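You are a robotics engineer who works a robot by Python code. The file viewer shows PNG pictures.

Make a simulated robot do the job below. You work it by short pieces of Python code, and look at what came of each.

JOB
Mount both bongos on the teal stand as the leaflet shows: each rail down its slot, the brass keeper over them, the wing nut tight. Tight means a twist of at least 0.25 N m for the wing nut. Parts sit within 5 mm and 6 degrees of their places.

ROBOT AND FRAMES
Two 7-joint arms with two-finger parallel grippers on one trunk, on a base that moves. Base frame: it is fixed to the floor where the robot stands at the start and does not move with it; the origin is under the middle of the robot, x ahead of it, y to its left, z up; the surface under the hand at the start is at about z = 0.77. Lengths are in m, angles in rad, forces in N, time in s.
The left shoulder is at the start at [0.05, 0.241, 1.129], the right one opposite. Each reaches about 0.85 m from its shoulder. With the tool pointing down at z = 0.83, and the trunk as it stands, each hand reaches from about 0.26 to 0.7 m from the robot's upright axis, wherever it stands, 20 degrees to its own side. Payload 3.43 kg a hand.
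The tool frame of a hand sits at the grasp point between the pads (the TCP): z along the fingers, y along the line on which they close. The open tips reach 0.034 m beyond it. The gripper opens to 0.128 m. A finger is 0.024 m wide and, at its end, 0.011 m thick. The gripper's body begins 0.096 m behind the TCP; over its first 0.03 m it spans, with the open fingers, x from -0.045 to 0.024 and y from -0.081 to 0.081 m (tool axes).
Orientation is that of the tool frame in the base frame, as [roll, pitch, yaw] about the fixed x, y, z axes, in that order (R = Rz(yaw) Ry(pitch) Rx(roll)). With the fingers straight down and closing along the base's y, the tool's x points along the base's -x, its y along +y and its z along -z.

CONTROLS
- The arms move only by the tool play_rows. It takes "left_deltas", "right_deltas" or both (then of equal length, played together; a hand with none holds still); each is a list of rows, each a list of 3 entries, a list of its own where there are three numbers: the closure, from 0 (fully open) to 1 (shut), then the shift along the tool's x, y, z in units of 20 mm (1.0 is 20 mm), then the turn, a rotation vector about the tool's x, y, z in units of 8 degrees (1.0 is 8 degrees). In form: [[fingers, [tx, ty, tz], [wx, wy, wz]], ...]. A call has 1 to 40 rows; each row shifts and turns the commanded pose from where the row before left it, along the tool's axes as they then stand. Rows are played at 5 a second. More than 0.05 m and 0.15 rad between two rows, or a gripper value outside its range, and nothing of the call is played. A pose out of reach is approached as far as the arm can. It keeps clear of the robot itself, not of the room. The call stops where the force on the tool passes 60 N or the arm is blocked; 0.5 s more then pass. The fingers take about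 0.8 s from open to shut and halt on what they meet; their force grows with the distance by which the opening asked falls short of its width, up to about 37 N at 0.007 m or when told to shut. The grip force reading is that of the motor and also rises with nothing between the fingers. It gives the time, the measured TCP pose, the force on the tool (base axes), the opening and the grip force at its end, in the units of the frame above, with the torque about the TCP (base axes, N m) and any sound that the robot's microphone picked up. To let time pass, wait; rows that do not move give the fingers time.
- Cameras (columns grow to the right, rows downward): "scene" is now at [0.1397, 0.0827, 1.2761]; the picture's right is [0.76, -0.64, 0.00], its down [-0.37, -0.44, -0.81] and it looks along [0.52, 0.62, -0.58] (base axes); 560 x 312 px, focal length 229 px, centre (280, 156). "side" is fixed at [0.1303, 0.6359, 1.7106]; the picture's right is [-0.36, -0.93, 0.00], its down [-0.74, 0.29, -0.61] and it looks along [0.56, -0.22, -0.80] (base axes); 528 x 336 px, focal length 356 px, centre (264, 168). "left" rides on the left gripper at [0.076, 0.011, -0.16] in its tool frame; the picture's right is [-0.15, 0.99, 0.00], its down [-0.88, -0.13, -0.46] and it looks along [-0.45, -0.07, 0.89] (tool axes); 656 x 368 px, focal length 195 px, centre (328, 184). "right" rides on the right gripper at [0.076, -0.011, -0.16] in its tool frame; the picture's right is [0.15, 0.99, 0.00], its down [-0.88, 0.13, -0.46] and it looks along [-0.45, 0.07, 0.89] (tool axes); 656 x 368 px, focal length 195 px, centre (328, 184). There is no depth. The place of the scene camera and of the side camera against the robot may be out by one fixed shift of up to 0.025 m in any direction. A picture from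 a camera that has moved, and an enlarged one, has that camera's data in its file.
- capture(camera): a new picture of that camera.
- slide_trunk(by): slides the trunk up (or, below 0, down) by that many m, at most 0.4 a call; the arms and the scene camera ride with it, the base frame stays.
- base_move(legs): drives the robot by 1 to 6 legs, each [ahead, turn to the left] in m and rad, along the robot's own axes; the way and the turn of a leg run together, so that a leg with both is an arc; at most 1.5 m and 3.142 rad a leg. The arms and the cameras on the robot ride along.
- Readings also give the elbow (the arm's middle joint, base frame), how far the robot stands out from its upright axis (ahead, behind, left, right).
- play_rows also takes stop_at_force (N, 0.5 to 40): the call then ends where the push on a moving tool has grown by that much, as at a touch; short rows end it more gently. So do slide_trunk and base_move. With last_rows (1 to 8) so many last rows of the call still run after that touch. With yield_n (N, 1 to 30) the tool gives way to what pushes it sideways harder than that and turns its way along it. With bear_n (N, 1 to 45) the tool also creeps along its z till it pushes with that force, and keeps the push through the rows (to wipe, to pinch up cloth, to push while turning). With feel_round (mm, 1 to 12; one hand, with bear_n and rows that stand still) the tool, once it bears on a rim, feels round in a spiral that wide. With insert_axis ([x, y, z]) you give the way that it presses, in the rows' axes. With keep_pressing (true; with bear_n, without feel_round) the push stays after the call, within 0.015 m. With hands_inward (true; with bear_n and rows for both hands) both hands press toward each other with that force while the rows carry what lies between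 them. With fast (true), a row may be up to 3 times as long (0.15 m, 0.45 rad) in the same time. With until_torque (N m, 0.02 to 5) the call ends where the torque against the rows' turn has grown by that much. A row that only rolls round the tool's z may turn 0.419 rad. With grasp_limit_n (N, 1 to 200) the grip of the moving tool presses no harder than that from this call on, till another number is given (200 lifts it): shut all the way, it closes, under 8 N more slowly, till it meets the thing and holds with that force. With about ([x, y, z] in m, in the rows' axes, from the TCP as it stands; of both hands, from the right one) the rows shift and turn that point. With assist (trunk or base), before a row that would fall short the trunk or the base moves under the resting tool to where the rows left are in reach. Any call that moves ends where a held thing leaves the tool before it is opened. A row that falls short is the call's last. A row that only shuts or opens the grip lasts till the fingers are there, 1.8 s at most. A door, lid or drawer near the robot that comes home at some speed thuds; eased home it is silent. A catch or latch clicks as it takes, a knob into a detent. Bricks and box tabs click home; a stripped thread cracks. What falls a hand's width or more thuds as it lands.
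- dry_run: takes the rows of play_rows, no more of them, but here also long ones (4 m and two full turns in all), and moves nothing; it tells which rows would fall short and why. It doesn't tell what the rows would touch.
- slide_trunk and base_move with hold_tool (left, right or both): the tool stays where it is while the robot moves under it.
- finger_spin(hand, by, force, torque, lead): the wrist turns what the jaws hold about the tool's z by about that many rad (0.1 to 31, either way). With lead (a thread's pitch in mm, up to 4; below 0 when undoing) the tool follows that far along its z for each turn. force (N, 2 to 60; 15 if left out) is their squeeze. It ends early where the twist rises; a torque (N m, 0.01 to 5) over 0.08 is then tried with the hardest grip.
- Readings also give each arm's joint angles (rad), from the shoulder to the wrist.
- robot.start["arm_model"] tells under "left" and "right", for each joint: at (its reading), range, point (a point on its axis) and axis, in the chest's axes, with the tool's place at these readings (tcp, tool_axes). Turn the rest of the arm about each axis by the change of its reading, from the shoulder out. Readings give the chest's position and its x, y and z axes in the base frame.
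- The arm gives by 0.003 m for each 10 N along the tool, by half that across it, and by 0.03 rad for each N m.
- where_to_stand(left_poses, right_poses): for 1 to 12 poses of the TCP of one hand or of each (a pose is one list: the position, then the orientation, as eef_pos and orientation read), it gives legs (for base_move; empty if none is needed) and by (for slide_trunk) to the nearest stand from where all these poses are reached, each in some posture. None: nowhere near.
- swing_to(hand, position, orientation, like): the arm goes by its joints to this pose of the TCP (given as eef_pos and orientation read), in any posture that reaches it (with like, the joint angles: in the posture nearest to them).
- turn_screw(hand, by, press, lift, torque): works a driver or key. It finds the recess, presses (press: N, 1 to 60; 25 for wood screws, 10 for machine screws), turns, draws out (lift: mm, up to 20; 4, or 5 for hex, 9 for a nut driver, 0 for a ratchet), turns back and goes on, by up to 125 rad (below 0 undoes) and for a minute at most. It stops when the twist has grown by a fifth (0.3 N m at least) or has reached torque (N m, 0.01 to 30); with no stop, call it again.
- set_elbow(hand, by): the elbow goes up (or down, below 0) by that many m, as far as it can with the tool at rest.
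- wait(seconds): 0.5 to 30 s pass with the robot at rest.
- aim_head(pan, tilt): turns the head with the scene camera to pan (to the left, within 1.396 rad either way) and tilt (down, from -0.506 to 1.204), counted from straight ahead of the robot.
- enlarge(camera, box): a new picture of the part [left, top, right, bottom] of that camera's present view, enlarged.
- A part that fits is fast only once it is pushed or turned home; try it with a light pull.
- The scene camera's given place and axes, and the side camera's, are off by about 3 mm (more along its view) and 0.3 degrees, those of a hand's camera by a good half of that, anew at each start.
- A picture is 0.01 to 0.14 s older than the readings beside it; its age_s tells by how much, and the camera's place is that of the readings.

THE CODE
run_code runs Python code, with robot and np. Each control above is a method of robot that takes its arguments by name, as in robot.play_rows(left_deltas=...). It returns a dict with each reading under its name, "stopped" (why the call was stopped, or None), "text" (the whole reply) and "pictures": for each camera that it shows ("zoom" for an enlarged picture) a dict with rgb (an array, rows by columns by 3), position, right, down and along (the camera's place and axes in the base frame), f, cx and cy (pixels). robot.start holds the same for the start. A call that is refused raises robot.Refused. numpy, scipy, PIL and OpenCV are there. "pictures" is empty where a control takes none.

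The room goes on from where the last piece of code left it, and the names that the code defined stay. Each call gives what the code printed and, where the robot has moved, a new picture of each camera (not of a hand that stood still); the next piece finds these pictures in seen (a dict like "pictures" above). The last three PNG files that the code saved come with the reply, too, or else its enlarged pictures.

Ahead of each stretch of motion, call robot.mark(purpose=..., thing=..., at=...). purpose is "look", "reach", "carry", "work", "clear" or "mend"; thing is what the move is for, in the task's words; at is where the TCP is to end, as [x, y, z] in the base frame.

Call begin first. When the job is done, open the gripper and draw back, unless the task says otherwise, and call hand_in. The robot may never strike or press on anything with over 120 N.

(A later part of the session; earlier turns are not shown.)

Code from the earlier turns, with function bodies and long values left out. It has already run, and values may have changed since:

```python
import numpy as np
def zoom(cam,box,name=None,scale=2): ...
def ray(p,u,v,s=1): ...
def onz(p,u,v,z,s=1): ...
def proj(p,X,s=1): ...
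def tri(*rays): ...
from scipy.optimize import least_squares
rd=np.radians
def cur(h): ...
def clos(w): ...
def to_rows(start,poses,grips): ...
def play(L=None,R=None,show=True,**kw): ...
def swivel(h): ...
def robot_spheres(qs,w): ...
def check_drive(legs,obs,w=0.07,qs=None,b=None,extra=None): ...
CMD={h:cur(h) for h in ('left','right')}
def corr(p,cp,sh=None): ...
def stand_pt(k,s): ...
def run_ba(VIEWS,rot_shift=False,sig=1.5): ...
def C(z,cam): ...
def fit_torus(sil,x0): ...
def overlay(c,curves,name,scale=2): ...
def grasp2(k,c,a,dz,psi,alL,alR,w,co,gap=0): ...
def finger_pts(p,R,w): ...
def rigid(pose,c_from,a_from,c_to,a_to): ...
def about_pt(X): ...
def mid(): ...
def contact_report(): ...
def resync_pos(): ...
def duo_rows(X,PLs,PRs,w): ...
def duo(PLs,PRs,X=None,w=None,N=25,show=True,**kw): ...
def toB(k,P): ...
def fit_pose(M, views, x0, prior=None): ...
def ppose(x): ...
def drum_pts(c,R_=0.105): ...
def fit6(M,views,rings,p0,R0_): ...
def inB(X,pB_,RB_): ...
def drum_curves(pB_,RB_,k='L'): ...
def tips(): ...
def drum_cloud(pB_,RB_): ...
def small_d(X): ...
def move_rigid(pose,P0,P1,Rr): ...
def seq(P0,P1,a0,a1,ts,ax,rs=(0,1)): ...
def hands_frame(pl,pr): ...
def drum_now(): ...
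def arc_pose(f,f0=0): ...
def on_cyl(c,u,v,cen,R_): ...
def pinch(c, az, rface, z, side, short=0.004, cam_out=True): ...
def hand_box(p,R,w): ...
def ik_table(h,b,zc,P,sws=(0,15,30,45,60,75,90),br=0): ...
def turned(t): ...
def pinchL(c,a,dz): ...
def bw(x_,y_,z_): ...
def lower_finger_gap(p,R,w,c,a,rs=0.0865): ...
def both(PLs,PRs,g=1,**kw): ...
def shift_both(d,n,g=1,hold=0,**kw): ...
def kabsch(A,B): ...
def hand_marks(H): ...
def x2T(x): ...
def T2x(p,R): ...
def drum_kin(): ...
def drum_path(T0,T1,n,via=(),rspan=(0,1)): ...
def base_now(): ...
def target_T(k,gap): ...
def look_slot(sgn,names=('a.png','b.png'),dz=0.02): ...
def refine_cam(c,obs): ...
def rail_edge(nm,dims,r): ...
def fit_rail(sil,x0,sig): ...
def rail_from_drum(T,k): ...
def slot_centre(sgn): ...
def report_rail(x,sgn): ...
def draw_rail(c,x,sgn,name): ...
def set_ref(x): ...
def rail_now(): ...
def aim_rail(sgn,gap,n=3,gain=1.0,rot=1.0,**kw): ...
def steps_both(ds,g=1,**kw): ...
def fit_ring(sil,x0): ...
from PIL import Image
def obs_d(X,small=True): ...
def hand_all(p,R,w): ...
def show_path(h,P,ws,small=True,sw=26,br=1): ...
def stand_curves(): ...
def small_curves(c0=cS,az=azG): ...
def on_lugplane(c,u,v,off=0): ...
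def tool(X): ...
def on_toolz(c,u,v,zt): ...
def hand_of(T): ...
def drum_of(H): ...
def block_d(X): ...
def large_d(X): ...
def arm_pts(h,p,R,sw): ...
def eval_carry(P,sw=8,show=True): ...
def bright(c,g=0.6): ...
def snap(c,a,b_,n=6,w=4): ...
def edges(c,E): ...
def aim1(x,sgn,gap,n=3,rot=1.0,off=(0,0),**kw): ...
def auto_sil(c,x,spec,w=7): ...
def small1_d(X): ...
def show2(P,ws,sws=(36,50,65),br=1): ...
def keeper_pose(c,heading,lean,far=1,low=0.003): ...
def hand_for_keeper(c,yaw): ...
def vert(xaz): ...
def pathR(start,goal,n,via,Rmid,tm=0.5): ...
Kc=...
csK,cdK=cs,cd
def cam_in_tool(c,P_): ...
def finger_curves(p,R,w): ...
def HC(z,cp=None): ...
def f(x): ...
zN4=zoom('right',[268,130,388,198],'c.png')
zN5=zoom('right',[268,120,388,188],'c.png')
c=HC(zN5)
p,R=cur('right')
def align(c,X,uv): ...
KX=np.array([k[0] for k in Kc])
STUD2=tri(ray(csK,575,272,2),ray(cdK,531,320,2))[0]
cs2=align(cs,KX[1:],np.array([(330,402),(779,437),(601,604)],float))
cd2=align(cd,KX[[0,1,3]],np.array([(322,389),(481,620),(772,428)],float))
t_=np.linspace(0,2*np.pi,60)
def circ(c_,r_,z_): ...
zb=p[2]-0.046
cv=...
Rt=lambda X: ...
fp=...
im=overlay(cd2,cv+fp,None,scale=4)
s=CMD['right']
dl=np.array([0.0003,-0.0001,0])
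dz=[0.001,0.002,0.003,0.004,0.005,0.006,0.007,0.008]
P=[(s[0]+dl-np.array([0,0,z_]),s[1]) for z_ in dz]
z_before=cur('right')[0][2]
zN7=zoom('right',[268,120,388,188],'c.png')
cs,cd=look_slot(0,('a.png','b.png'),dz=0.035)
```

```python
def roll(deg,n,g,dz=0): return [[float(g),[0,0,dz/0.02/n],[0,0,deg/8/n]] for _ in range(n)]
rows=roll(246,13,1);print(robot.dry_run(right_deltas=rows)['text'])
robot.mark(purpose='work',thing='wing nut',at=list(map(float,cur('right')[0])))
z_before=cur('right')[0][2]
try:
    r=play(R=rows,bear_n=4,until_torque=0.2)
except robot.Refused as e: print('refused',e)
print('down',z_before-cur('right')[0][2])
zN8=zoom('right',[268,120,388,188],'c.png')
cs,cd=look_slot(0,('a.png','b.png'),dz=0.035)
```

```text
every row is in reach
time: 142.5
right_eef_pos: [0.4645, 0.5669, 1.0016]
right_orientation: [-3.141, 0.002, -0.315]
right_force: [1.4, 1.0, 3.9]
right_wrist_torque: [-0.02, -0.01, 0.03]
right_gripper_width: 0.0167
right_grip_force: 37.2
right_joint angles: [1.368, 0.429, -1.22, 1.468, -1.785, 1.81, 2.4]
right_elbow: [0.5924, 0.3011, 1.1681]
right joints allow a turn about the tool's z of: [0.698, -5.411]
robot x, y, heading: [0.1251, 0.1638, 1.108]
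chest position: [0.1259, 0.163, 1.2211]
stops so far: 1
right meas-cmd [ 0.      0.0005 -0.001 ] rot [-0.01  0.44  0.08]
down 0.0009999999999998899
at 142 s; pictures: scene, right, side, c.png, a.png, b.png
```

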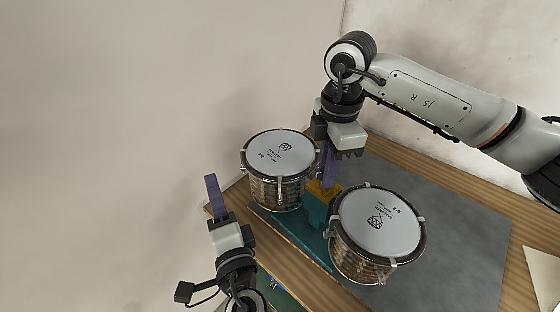

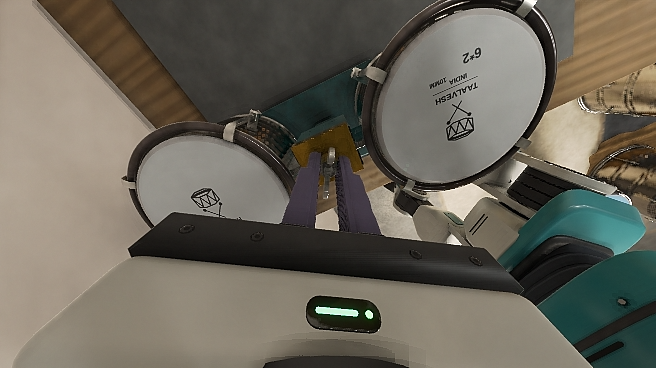

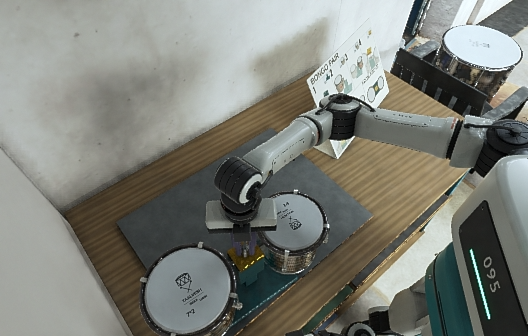

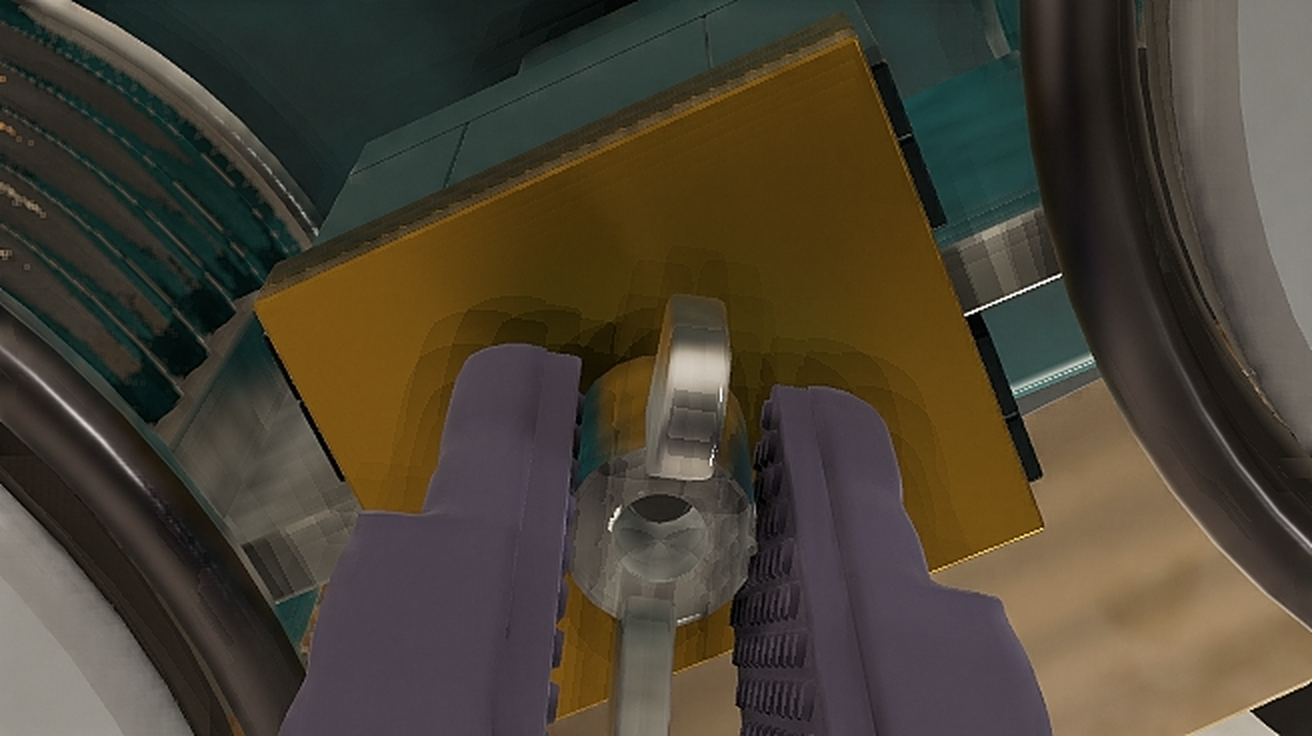

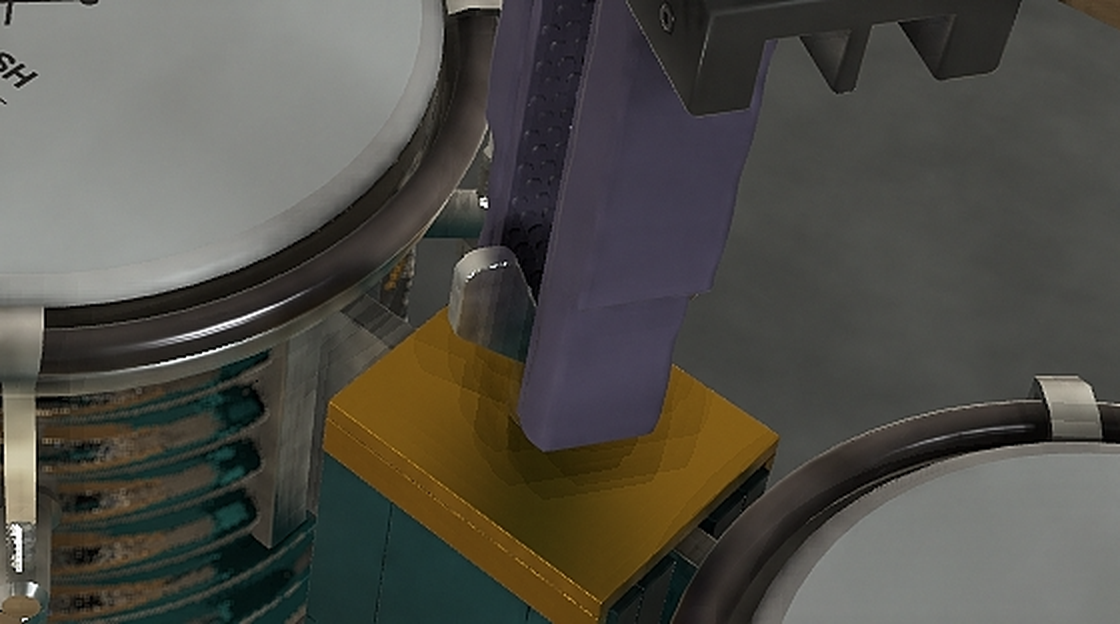

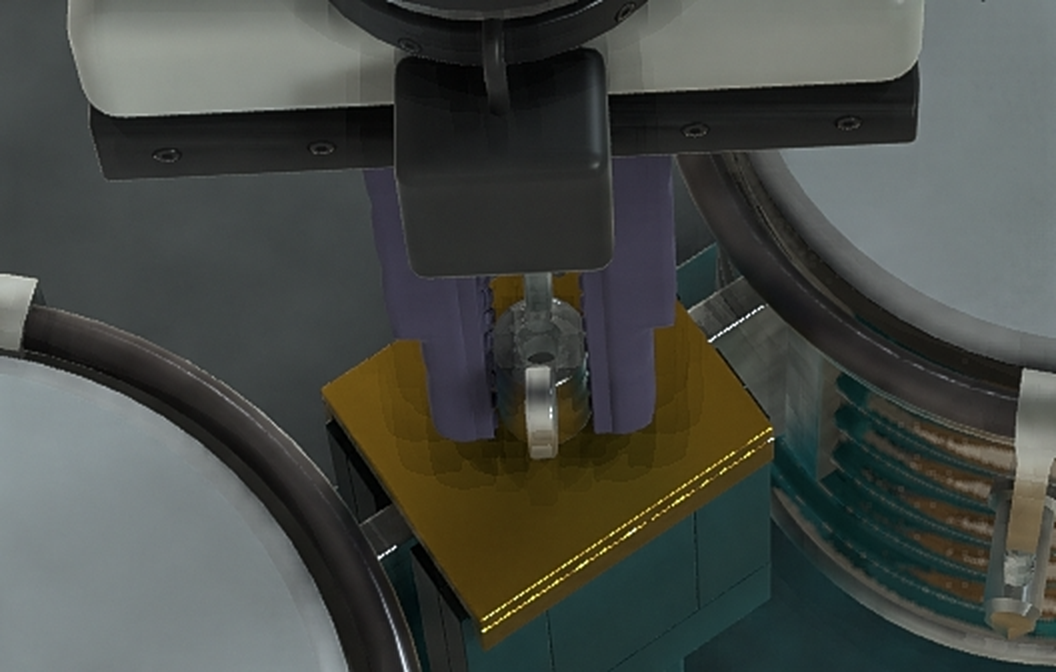

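```python
p,R=cur('right');cs2=align(cs,KX[1:],np.array([(330,402),(779,437),(601,604)],float))
def on_wing(c,u,v,yoff):
    o,d=ray(c,u,v,2);c0=np.r_[STUD2[:2],0]+R[:,1]*yoff;k=((c0-o)@R[:,1])/(d@R[:,1]);X=o+k*d;return round((X-c0)@R[:,0],4),round(X[2],4)
for uv in ((527,362),(457,339),(449,322),(455,285),(468,275),(505,263),(535,305)): print(uv,on_wing(cs2,*uv,0.0025))
c=HC(zN8)
A,B_,D=[onz(c,*uv,0.049,2) for uv in ((256,303),(1044,527),(856,40))];print('keeper',(A+B_)/2,np.linalg.norm(A-B_))
c=HC(zN7)
A,B_,D=[onz(c,*uv,0.050,2) for uv in ((245,409),(1064,434),(598,3))];print('keeper before',(A+B_)/2,np.linalg.norm(A-B_))
a_,b_=onz(HC(zN8),692,430,0.0,2),onz(HC(zN4),630,700,0.0,2);print(a_,b_,np.degrees(np.arctan2(*(a_-b_)[1::-1])))
print(swivel('right'))
rows=[[clos(0.026),[0,0,0],[0,0,0]],[clos(0.036),[0,0,-0.3],[0,0,0]],[clos(0.06),[0,0,-0.25],[0,0,0]]]+roll(-270,12,clos(0.06))+[[1,[0,0,0],[0,0,0]]]+roll(270,12,1)
print(robot.dry_run(right_deltas=rows)['text'])
```

```text
(527, 362) (np.float64(-0.0107), np.float64(0.976))
(457, 339) (np.float64(-0.0253), np.float64(0.9857))
(449, 322) (np.float64(-0.0274), np.float64(0.9908))
(455, 285) (np.float64(-0.0274), np.float64(1.0007))
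(468, 275) (np.float64(-0.0253), np.float64(1.0028))
(505, 263) (np.float64(-0.0186), np.float64(1.0045))
(535, 305) (np.float64(-0.0113), np.float64(0.9918))
keeper [ 0.0018 -0.0003  0.049 ] 0.08579050543964765
keeper before [ 0.0009 -0.0006  0.05  ] 0.08599006194745952
[ 0.0184 -0.0002  0.    ] [-0.017  -0.0002  0.    ] -0.07107162336090249
(np.float64(72.0), np.float64(0.479789740740513))
every row is in reach
at 142 s; pictures: scene, side
```

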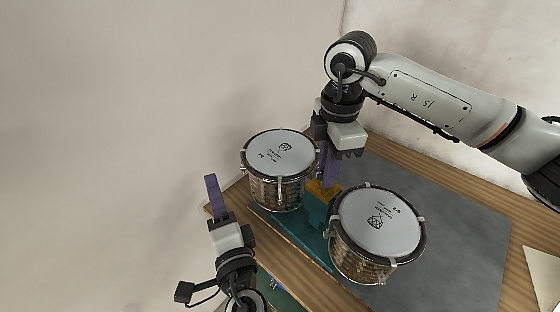

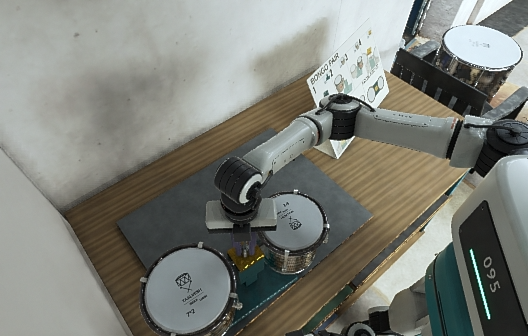

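```python
WO=clos(0.064)
rows=[[clos(0.026),[0,0,0],[0,0,0]],[clos(0.036),[0,0,-0.33],[0,0,0]],[WO,[0,0,-0.3],[0,0,0]],[WO,[0,0,0],[0,0,0]]]+roll(-270,12,WO)+[[WO,[0,0,0],[0,0,0]],[clos(0.048),[0,0,0],[0,0,0]]]
print(robot.dry_run(right_deltas=rows)['text'])
CMD['right']=cur('right')
robot.mark(purpose='work',thing='wing nut',at=list(map(float,cur('right')[0]+np.array([0,0,0.0126]))))
r=play(R=rows)
zN9=zoom('right',[268,120,388,188],'c.png')
cs,cd=look_slot(0,('a.png','b.png'),dz=0.035)
```

```text
every row is in reach
time: 147.3
right_eef_pos: [0.4642, 0.5663, 1.0129]
right_orientation: [-3.136, -0.004, -1.886]
right_force: [1.6, -1.2, 0.6]
right_mean force: [0.66, -0.73, -0.02]
right_wrist_torque: [0.0, -0.05, -0.04]
right_gripper_width: 0.0481
right_grip_force: 1.0
right_joint angles: [1.527, 0.454, -1.415, 1.464, -1.625, 1.709, -2.29]
right_elbow: [0.5985, 0.2994, 1.2076]
right joints allow a turn about the tool's z of: [5.236, -0.698]
robot x, y, heading: [0.1251, 0.1638, 1.108]
chest position: [0.1254, 0.1615, 1.2199]
stops so far: 1
right meas-cmd [-0.0003 -0.0006 -0.0013] rot [-0.39 -0.33 -0.01]
at 147 s; pictures: scene, right, side, c.png, a.png, b.png
```

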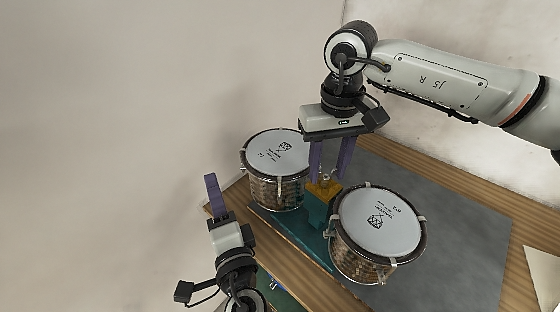

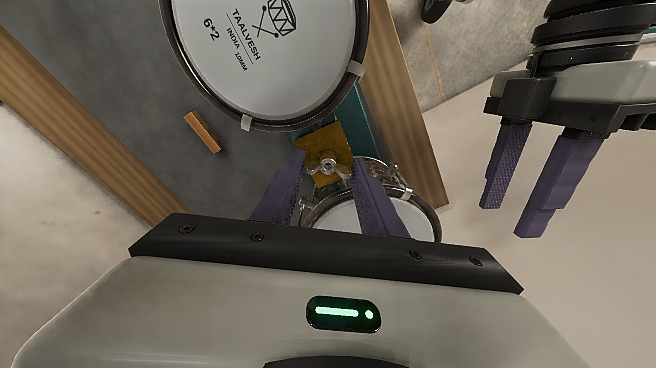

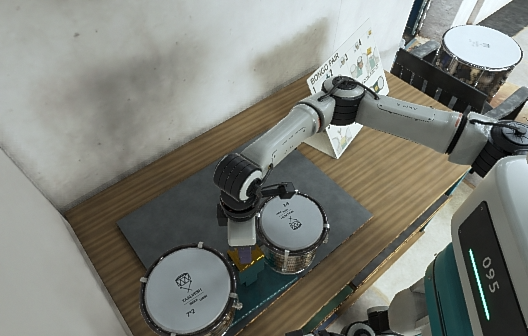

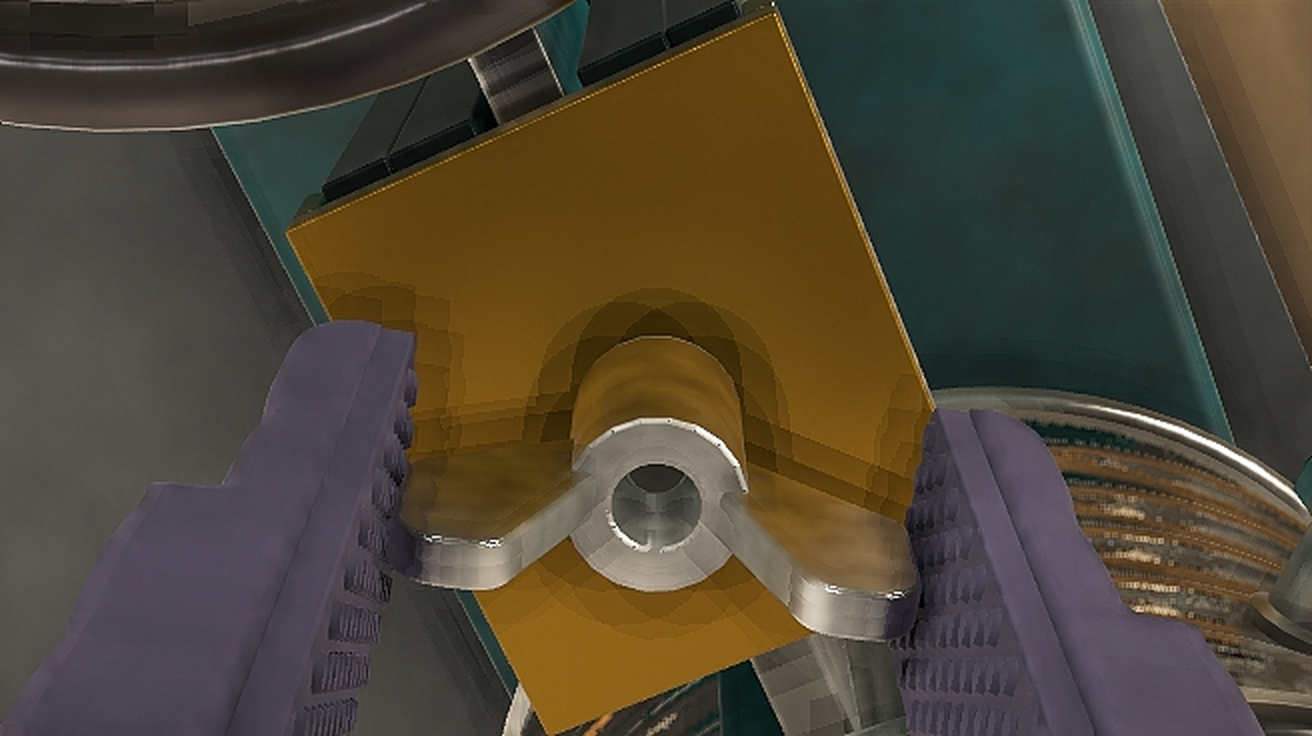

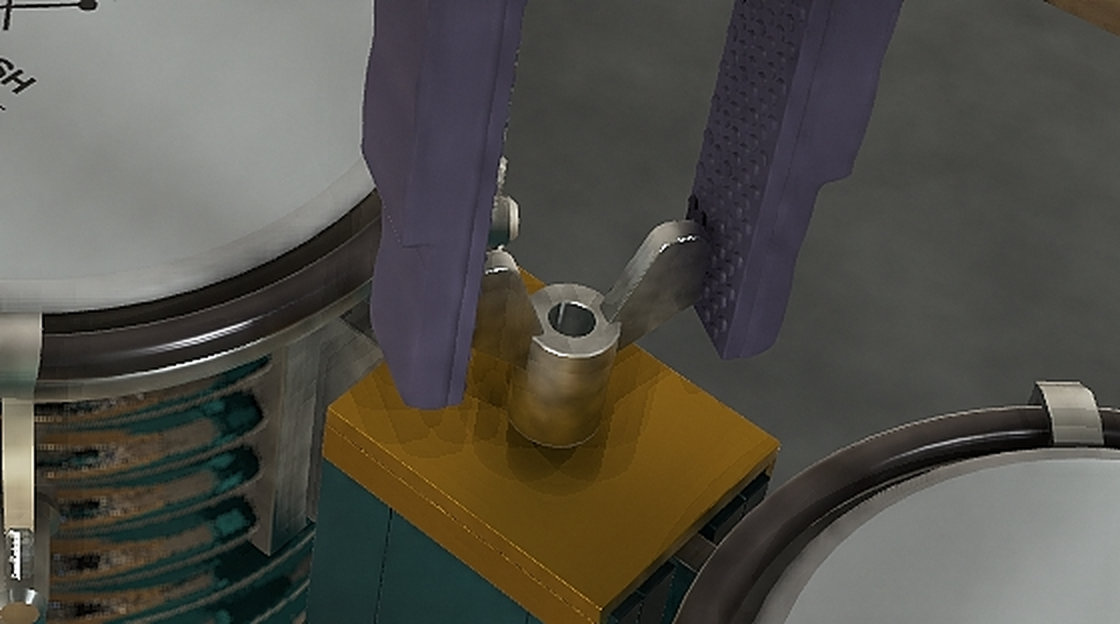

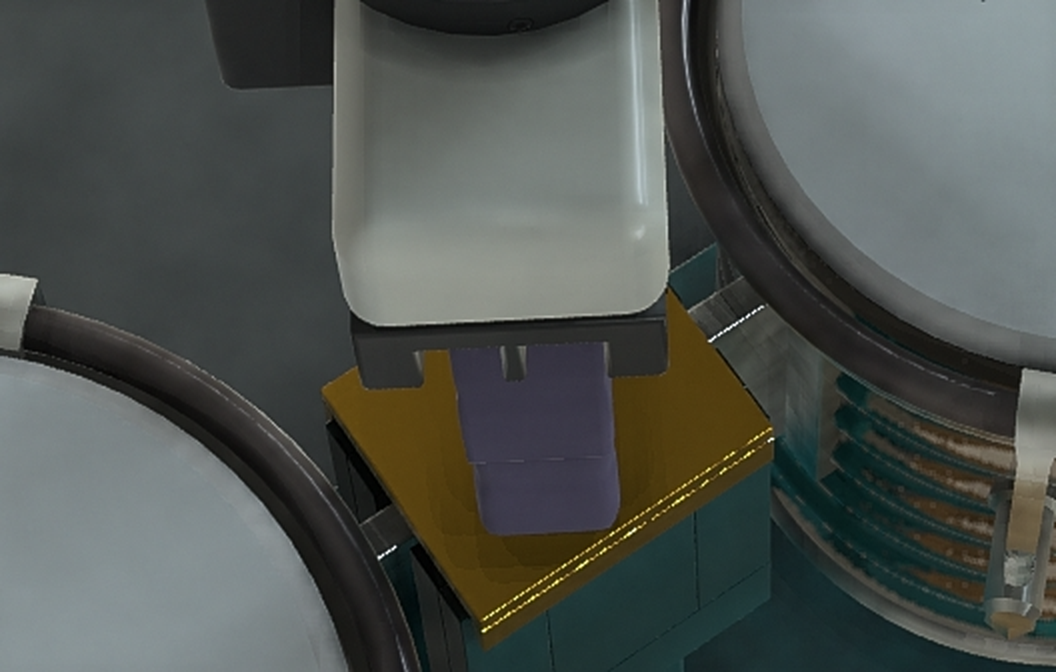

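```python
def nut_gap(cs,corners,top):
    c=align(cs,KX[1:],np.array(corners,float));o,d=ray(c,*top,2);k=((STUD2[:2]-o[:2])@d[:2])/(d[:2]@d[:2]);X=o+k*d
    return X[2]-KX[:,2].mean(),np.linalg.norm(X[:2]-STUD2[:2])
print('hub top over keeper',nut_gap(cs,[(329,407),(780,443),(601,611)],(572,319)))
c=HC(zN9);print(onz(c,656,506,0.0315,2),onz(c,660,336,0.0575,2))
GL=clos(0.0445)
rows=[[GL,[0,0,0],[0,0,0]]]+roll(270,16,GL,dz=0.001)
try: print(robot.dry_run(right_deltas=rows)['text']);r=play(R=rows,until_torque=0.12)
except robot.Refused as e: print('refused',e)
zN10=zoom('right',[268,120,388,188],'c.png')
cs,cd=look_slot(0,('a.png','b.png'),dz=0.035)
```

```text
hub top over keeper (np.float64(0.030457865463246026), np.float64(7.438194649127895e-05))
[-0.0011 -0.0003  0.0315] [ 0.0078 -0.0012  0.0575]
every row is in reach
time: 151.2
right_eef_pos: [0.4665, 0.5665, 1.012]
right_orientation: [-3.14, -0.005, -0.315]
right_force: [3.7, 0.2, 1.4]
right_wrist_torque: [0.14, -0.1, 0.03]
right_gripper_width: 0.0473
right_grip_force: 14.1
right_joint angles: [1.445, 0.443, -1.297, 1.468, -1.712, 1.778, 2.412]
right_elbow: [0.5977, 0.3039, 1.1889]
right joints allow a turn about the tool's z of: [0.524, -5.411]
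robot x, y, heading: [0.1251, 0.1638, 1.108]
chest position: [0.1254, 0.1615, 1.2199]
stops so far: 1
right meas-cmd [ 0.002  -0.0004 -0.0012] rot [-0.07 -0.4   0.  ]
at 151 s; pictures: scene, right, side, c.png, a.png, b.png
```

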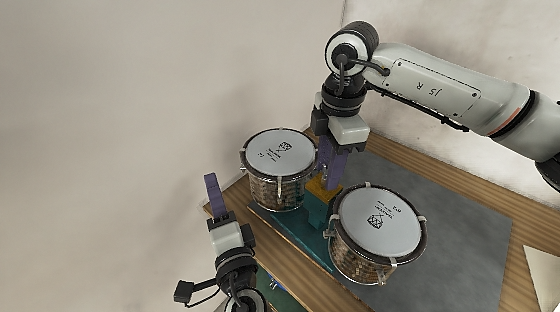

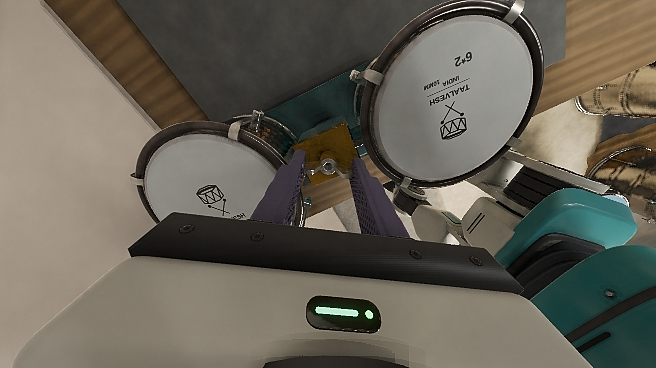

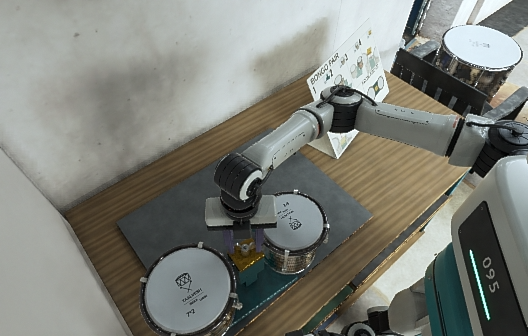

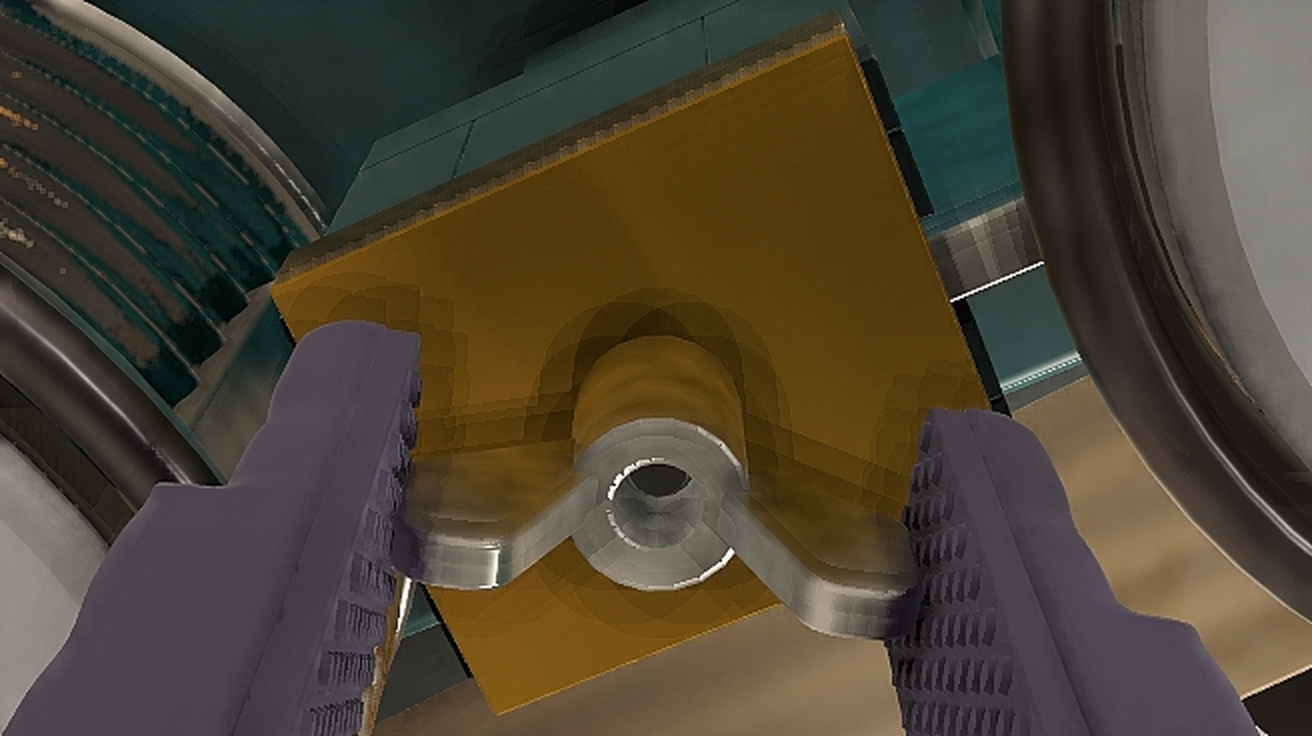

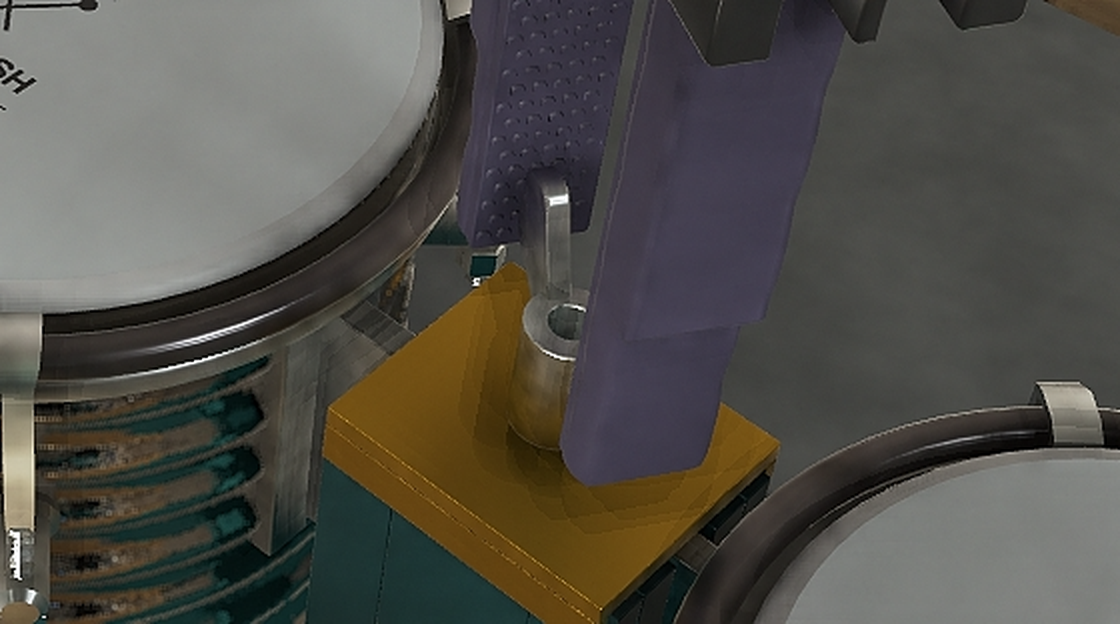

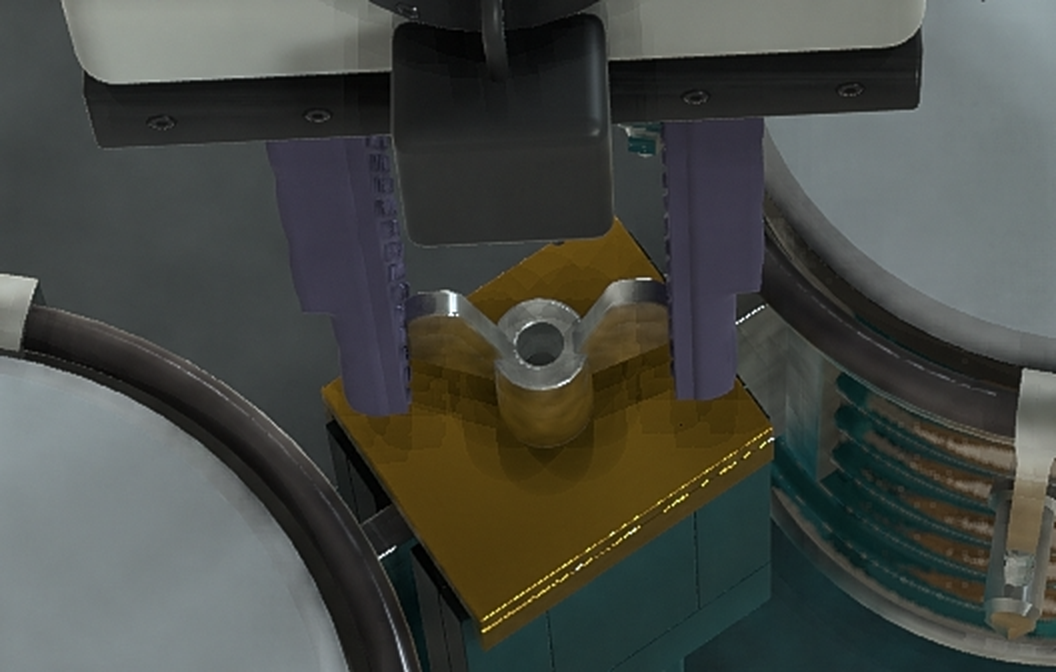

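```python
cs2=align(cs,KX[1:],np.array([(329,407),(780,443),(601,611)],float));cd2=align(cd,KX[[0,1,3]],np.array([(322,389),(481,620),(772,428)],float))
def height_on_axis(c,uv,rr=0):
    o,d=ray(c,*uv,2);toward=(o[:2]-STUD2[:2]);toward/=np.linalg.norm(toward);q=STUD2[:2]+toward*rr;k=((q-o[:2])@d[:2])/(d[:2]@d[:2]);return (o+k*d)[2]-KX[:,2].mean()
print('scene top',height_on_axis(cs2,(571,322.5)),'top rim',height_on_axis(cs2,(565,362),0.009),'base rim',height_on_axis(cs2,(551,450),0.009))
print('side top',height_on_axis(cd2,(540,343)),'top rim',height_on_axis(cd2,(542,390),0.009),'base rim',height_on_axis(cd2,(545,448),0.009))
WO=clos(0.058);Z=[0,0,0]
def wind_back(deg=180,shift=np.zeros(3),g=GL):
    R_=CMD['right'][1]
    rows=[[WO,Z,Z]]+roll(-deg,int(np.ceil(deg/23)),WO)+[[WO,Z,Z],[g,Z,Z]]
    rows[1][1]=list(map(float,R_.T@shift/0.02))
    r=play(R=rows,show=False);return r
def stroke(deg=180,n=9,g=GL,tq=0.12):
    r=play(R=roll(deg,n,g,dz=0.00125*deg/360),show=False,until_torque=tq)
    print('t',r['time'],'yaw %.1f'%np.degrees(r['right_orientation'][2]),'z',r['right_eef_pos'][2],'F',r['right_force'],'T',r['right_wrist_torque'],'w',r['right_gripper_width'],r['right_grip_force'],r['stopped'],[l for l in r['text'].split('\n') if 'sound' in l.lower() or 'heard' in l.lower()]);return r
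robot.mark(purpose='work',thing='wing nut',at=list(map(float,cur('right')[0]-np.array([0,0,0.002]))))
for i in range(3):
    r=wind_back(shift=np.array([0.0004,0,0]) if i==0 else np.zeros(3))
    print('  regrip w',r['right_gripper_width'],r['right_grip_force'],r['right_force'],r['stopped'])
    if r['stopped'] or r['right_grip_force']<6: break
    r=stroke()
    if r['stopped'] or r['right_grip_force']<6 or r['right_wrist_torque'][2]>0.1: break
zN11=zoom('right',[268,120,388,188],'c.png')
cs,cd=look_slot(0,('a.png','b.png'),dz=0.035)
```

```text
scene top 0.02948575720219393 top rim 0.02855434372528254 base rim 0.0038090779809567543
side top 0.02997146309819554 top rim 0.029598993925790573 base rim 0.003966063244902895
  regrip w 0.0473 11.0 [0.2, 0.3, -0.9] None
t 156.7 yaw -18.0 z 1.0102 F [1.1, 0.9, 0.2] T [0.0, -0.04, 0.0] w 0.0477 14.7 None []
  regrip w 0.0477 14.3 [-0.7, 0.8, -0.6] None
t 162.5 yaw -18.2 z 1.0097 F [3.1, 0.9, 0.0] T [0.04, 0.04, 0.04] w 0.0477 15.0 None []
  regrip w 0.0477 14.5 [-0.4, 0.4, 0.2] None
t 168.4 yaw -17.9 z 1.0095 F [2.7, -1.0, 0.7] T [0.04, 0.0, 0.05] w 0.0477 14.6 None []
at 168 s; pictures: scene, side, c.png, a.png, b.png
```

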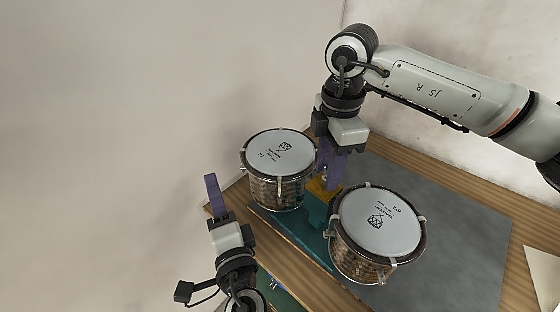

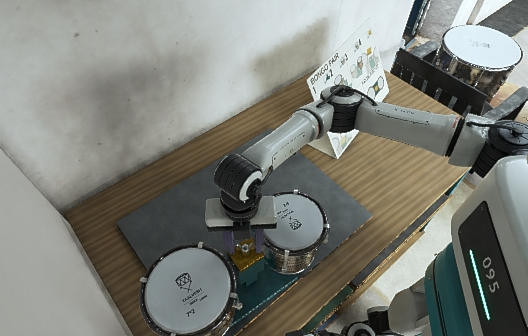

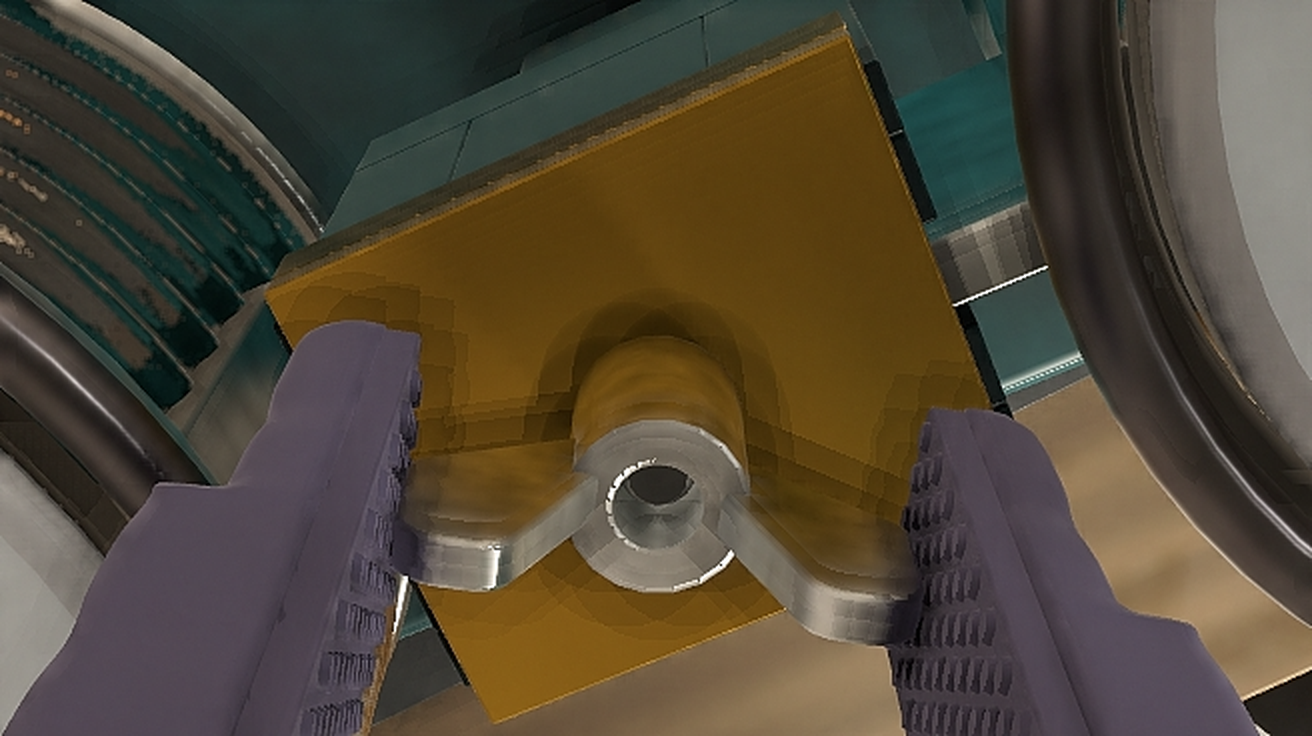

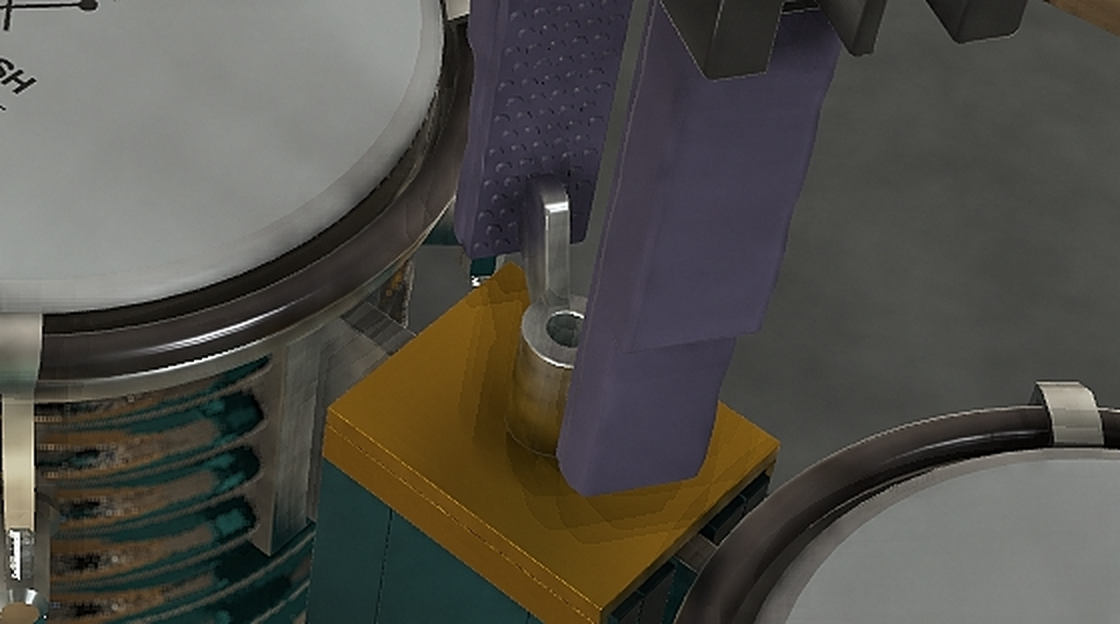

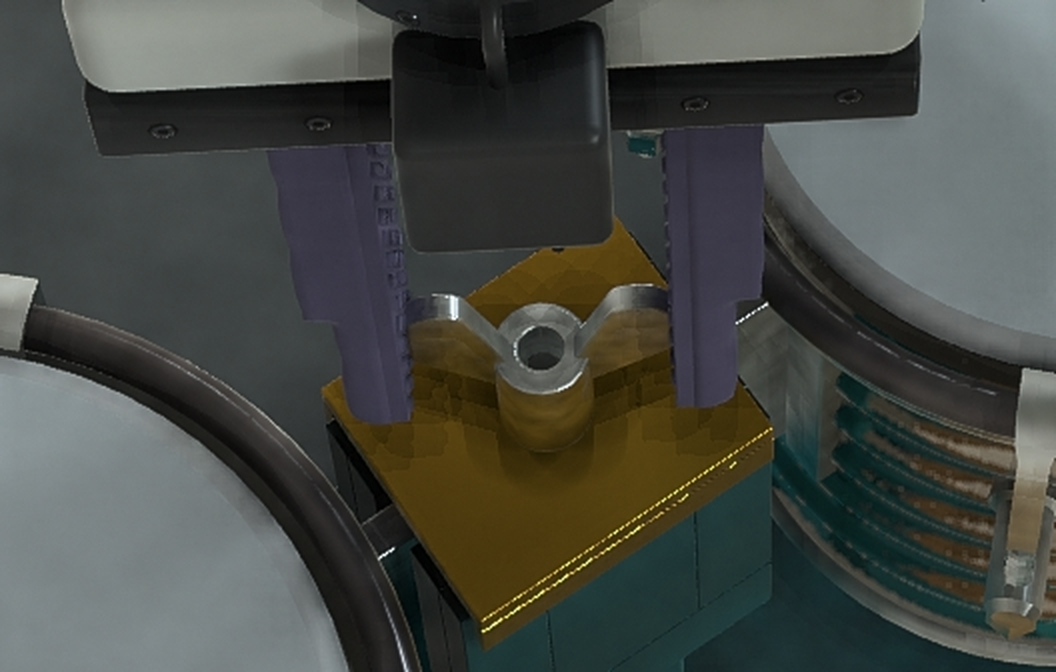

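```python
robot.mark(purpose='work',thing='wing nut',at=list(map(float,cur('right')[0]+np.array([0,0,0.001]))))
for i,n in enumerate((9,10,18,22)):
    r=wind_back(shift=np.array([0.0003,0,0.003]) if i==0 else np.zeros(3))
    print('  regrip w',r['right_gripper_width'],r['right_grip_force'],r['right_force'],r['right_wrist_torque'],r['stopped'])
    if r['stopped'] or r['right_grip_force']<6: break
    r=stroke(n=n)
    if r['stopped'] or r['right_grip_force']<6 or r['right_wrist_torque'][2]>0.1: break
print(r['text'])
zN12=zoom('right',[268,120,388,188],'c.png')
cs,cd=look_slot(0,('a.png','b.png'),dz=0.035)
```

```text
Traceback (most recent call last):
  File "code120", line 4, in <module>
    r=wind_back(shift=np.array([0.0003,0,0.003]) if i==0 else np.zeros(3))
  File "code119", line 12, in wind_back
    r=play(R=rows,show=False);return r
  File "code26", line 11, in play
    r=robot.play_rows(**a,**kw);upd(r,False)
Refused: row 2 steps farther than a row can; nothing moved
at 168 s; pictures: scene, side
```

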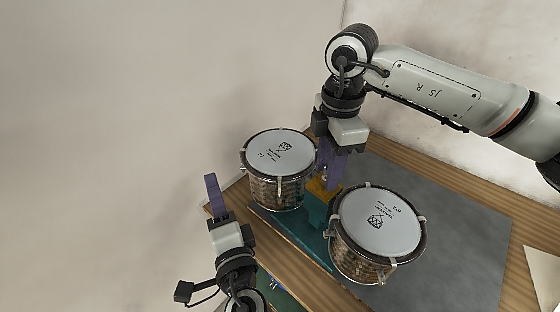

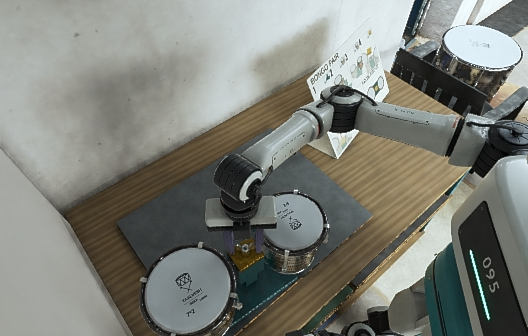

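```python
def wind_back(deg=180,shift=np.zeros(3),g=GL):
    R_=CMD['right'][1];n=int(np.ceil(deg/23));rr=roll(-deg,n,WO,dz=-shift[2])
    v=R_.T@np.array([shift[0],shift[1],0])/0.02;rr[0][1][0]=float(v[0]);rr[0][1][1]=float(v[1])
    return play(R=[[WO,Z,Z]]+rr+[[WO,Z,Z],[g,Z,Z]],show=False)
for i,n in enumerate((9,10,18,22)):
    r=wind_back(shift=np.array([0.0002,0,0.0026]) if i==0 else np.zeros(3))
    print('  regrip w',r['right_gripper_width'],r['right_grip_force'],r['right_force'],r['right_wrist_torque'],r['stopped'])
    if r['stopped'] or r['right_grip_force']<6: break
    r=stroke(n=n)
    if r['stopped'] or r['right_grip_force']<6 or r['right_wrist_torque'][2]>0.1: break
print(r['text'])
zN12=zoom('right',[268,120,388,188],'c.png')
cs,cd=look_slot(0,('a.png','b.png'),dz=0.035)
```

```text
regrip w 0.0475 11.0 [-0.6, -0.1, 0.1] [0.01, -0.02, 0.06] None
t 173.7 yaw -18.0 z 1.0101 F [-0.5, 0.4, 0.4] T [0.02, -0.01, 0.02] w 0.0474 14.4 None []
  regrip w 0.0474 14.6 [-0.3, -0.2, -0.3] [0.02, -0.06, 0.02] None
t 179.4 yaw -17.9 z 1.0093 F [1.0, -0.8, 1.5] T [-0.02, -0.03, 0.03] w 0.0474 14.3 None []
  regrip w 0.0474 14.3 [-0.1, -0.4, -0.5] [0.01, 0.02, 0.0] None
t 184.3 yaw 130.2 z 1.0098 F [0.0, -0.3, 0.9] T [-0.05, 0.04, -0.11] w 0.0474 14.4 stopped in row 5 (right hand): the torque grew by the amount asked; the commanded pose is now the measured one []
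time: 184.3
left_eef_pos: [0.2398, 0.6581, 0.9596]
left_orientation: [1.567, 0.008, 3.033]
left_force: [-1.1, 0.4, -0.7]
left_wrist_torque: [-0.04, 0.0, -0.02]
left_gripper_width: 0.0499
left_grip_force: 0.1
left_joint angles: [0.269, 0.269, -1.096, 1.841, -1.197, -1.496, -0.138]
left_elbow: [-0.0836, 0.4242, 0.9333]
right_eef_pos: [0.4655, 0.5664, 1.0098]
right_orientation: [-3.139, 0.003, 2.273]
right_force: [0.0, -0.3, 0.9]
right_wrist_torque: [-0.05, 0.04, -0.11]
right_gripper_width: 0.0474
right_grip_force: 14.4
right_joint angles: [1.496, 0.452, -1.389, 1.461, -1.653, 1.716, -0.175]
right_elbow: [0.5983, 0.3016, 1.2032]
right joints allow a turn about the tool's z of: [3.142, -2.793]
trunk travel left (down, up): [-0.393, 0.008]
robot x, y, heading: [0.1251, 0.1638, 1.108]
stands out: [0.584, 0.28, 0.369, 0.426]
chest position: [0.1248, 0.1622, 1.2227]
chest axes: [[0.4507, 0.8927, 0.0], [-0.8927, 0.4507, 0.0], [0.0, 0.0, 1.0]]
head pan, tilt: [-0.049, 0.75]
stops so far: 1
stopped in row 5 (right hand): the torque grew by the amount asked; the commanded pose is now the measured one
at 184 s; pictures: scene, right, side, c.png, a.png, b.png
```

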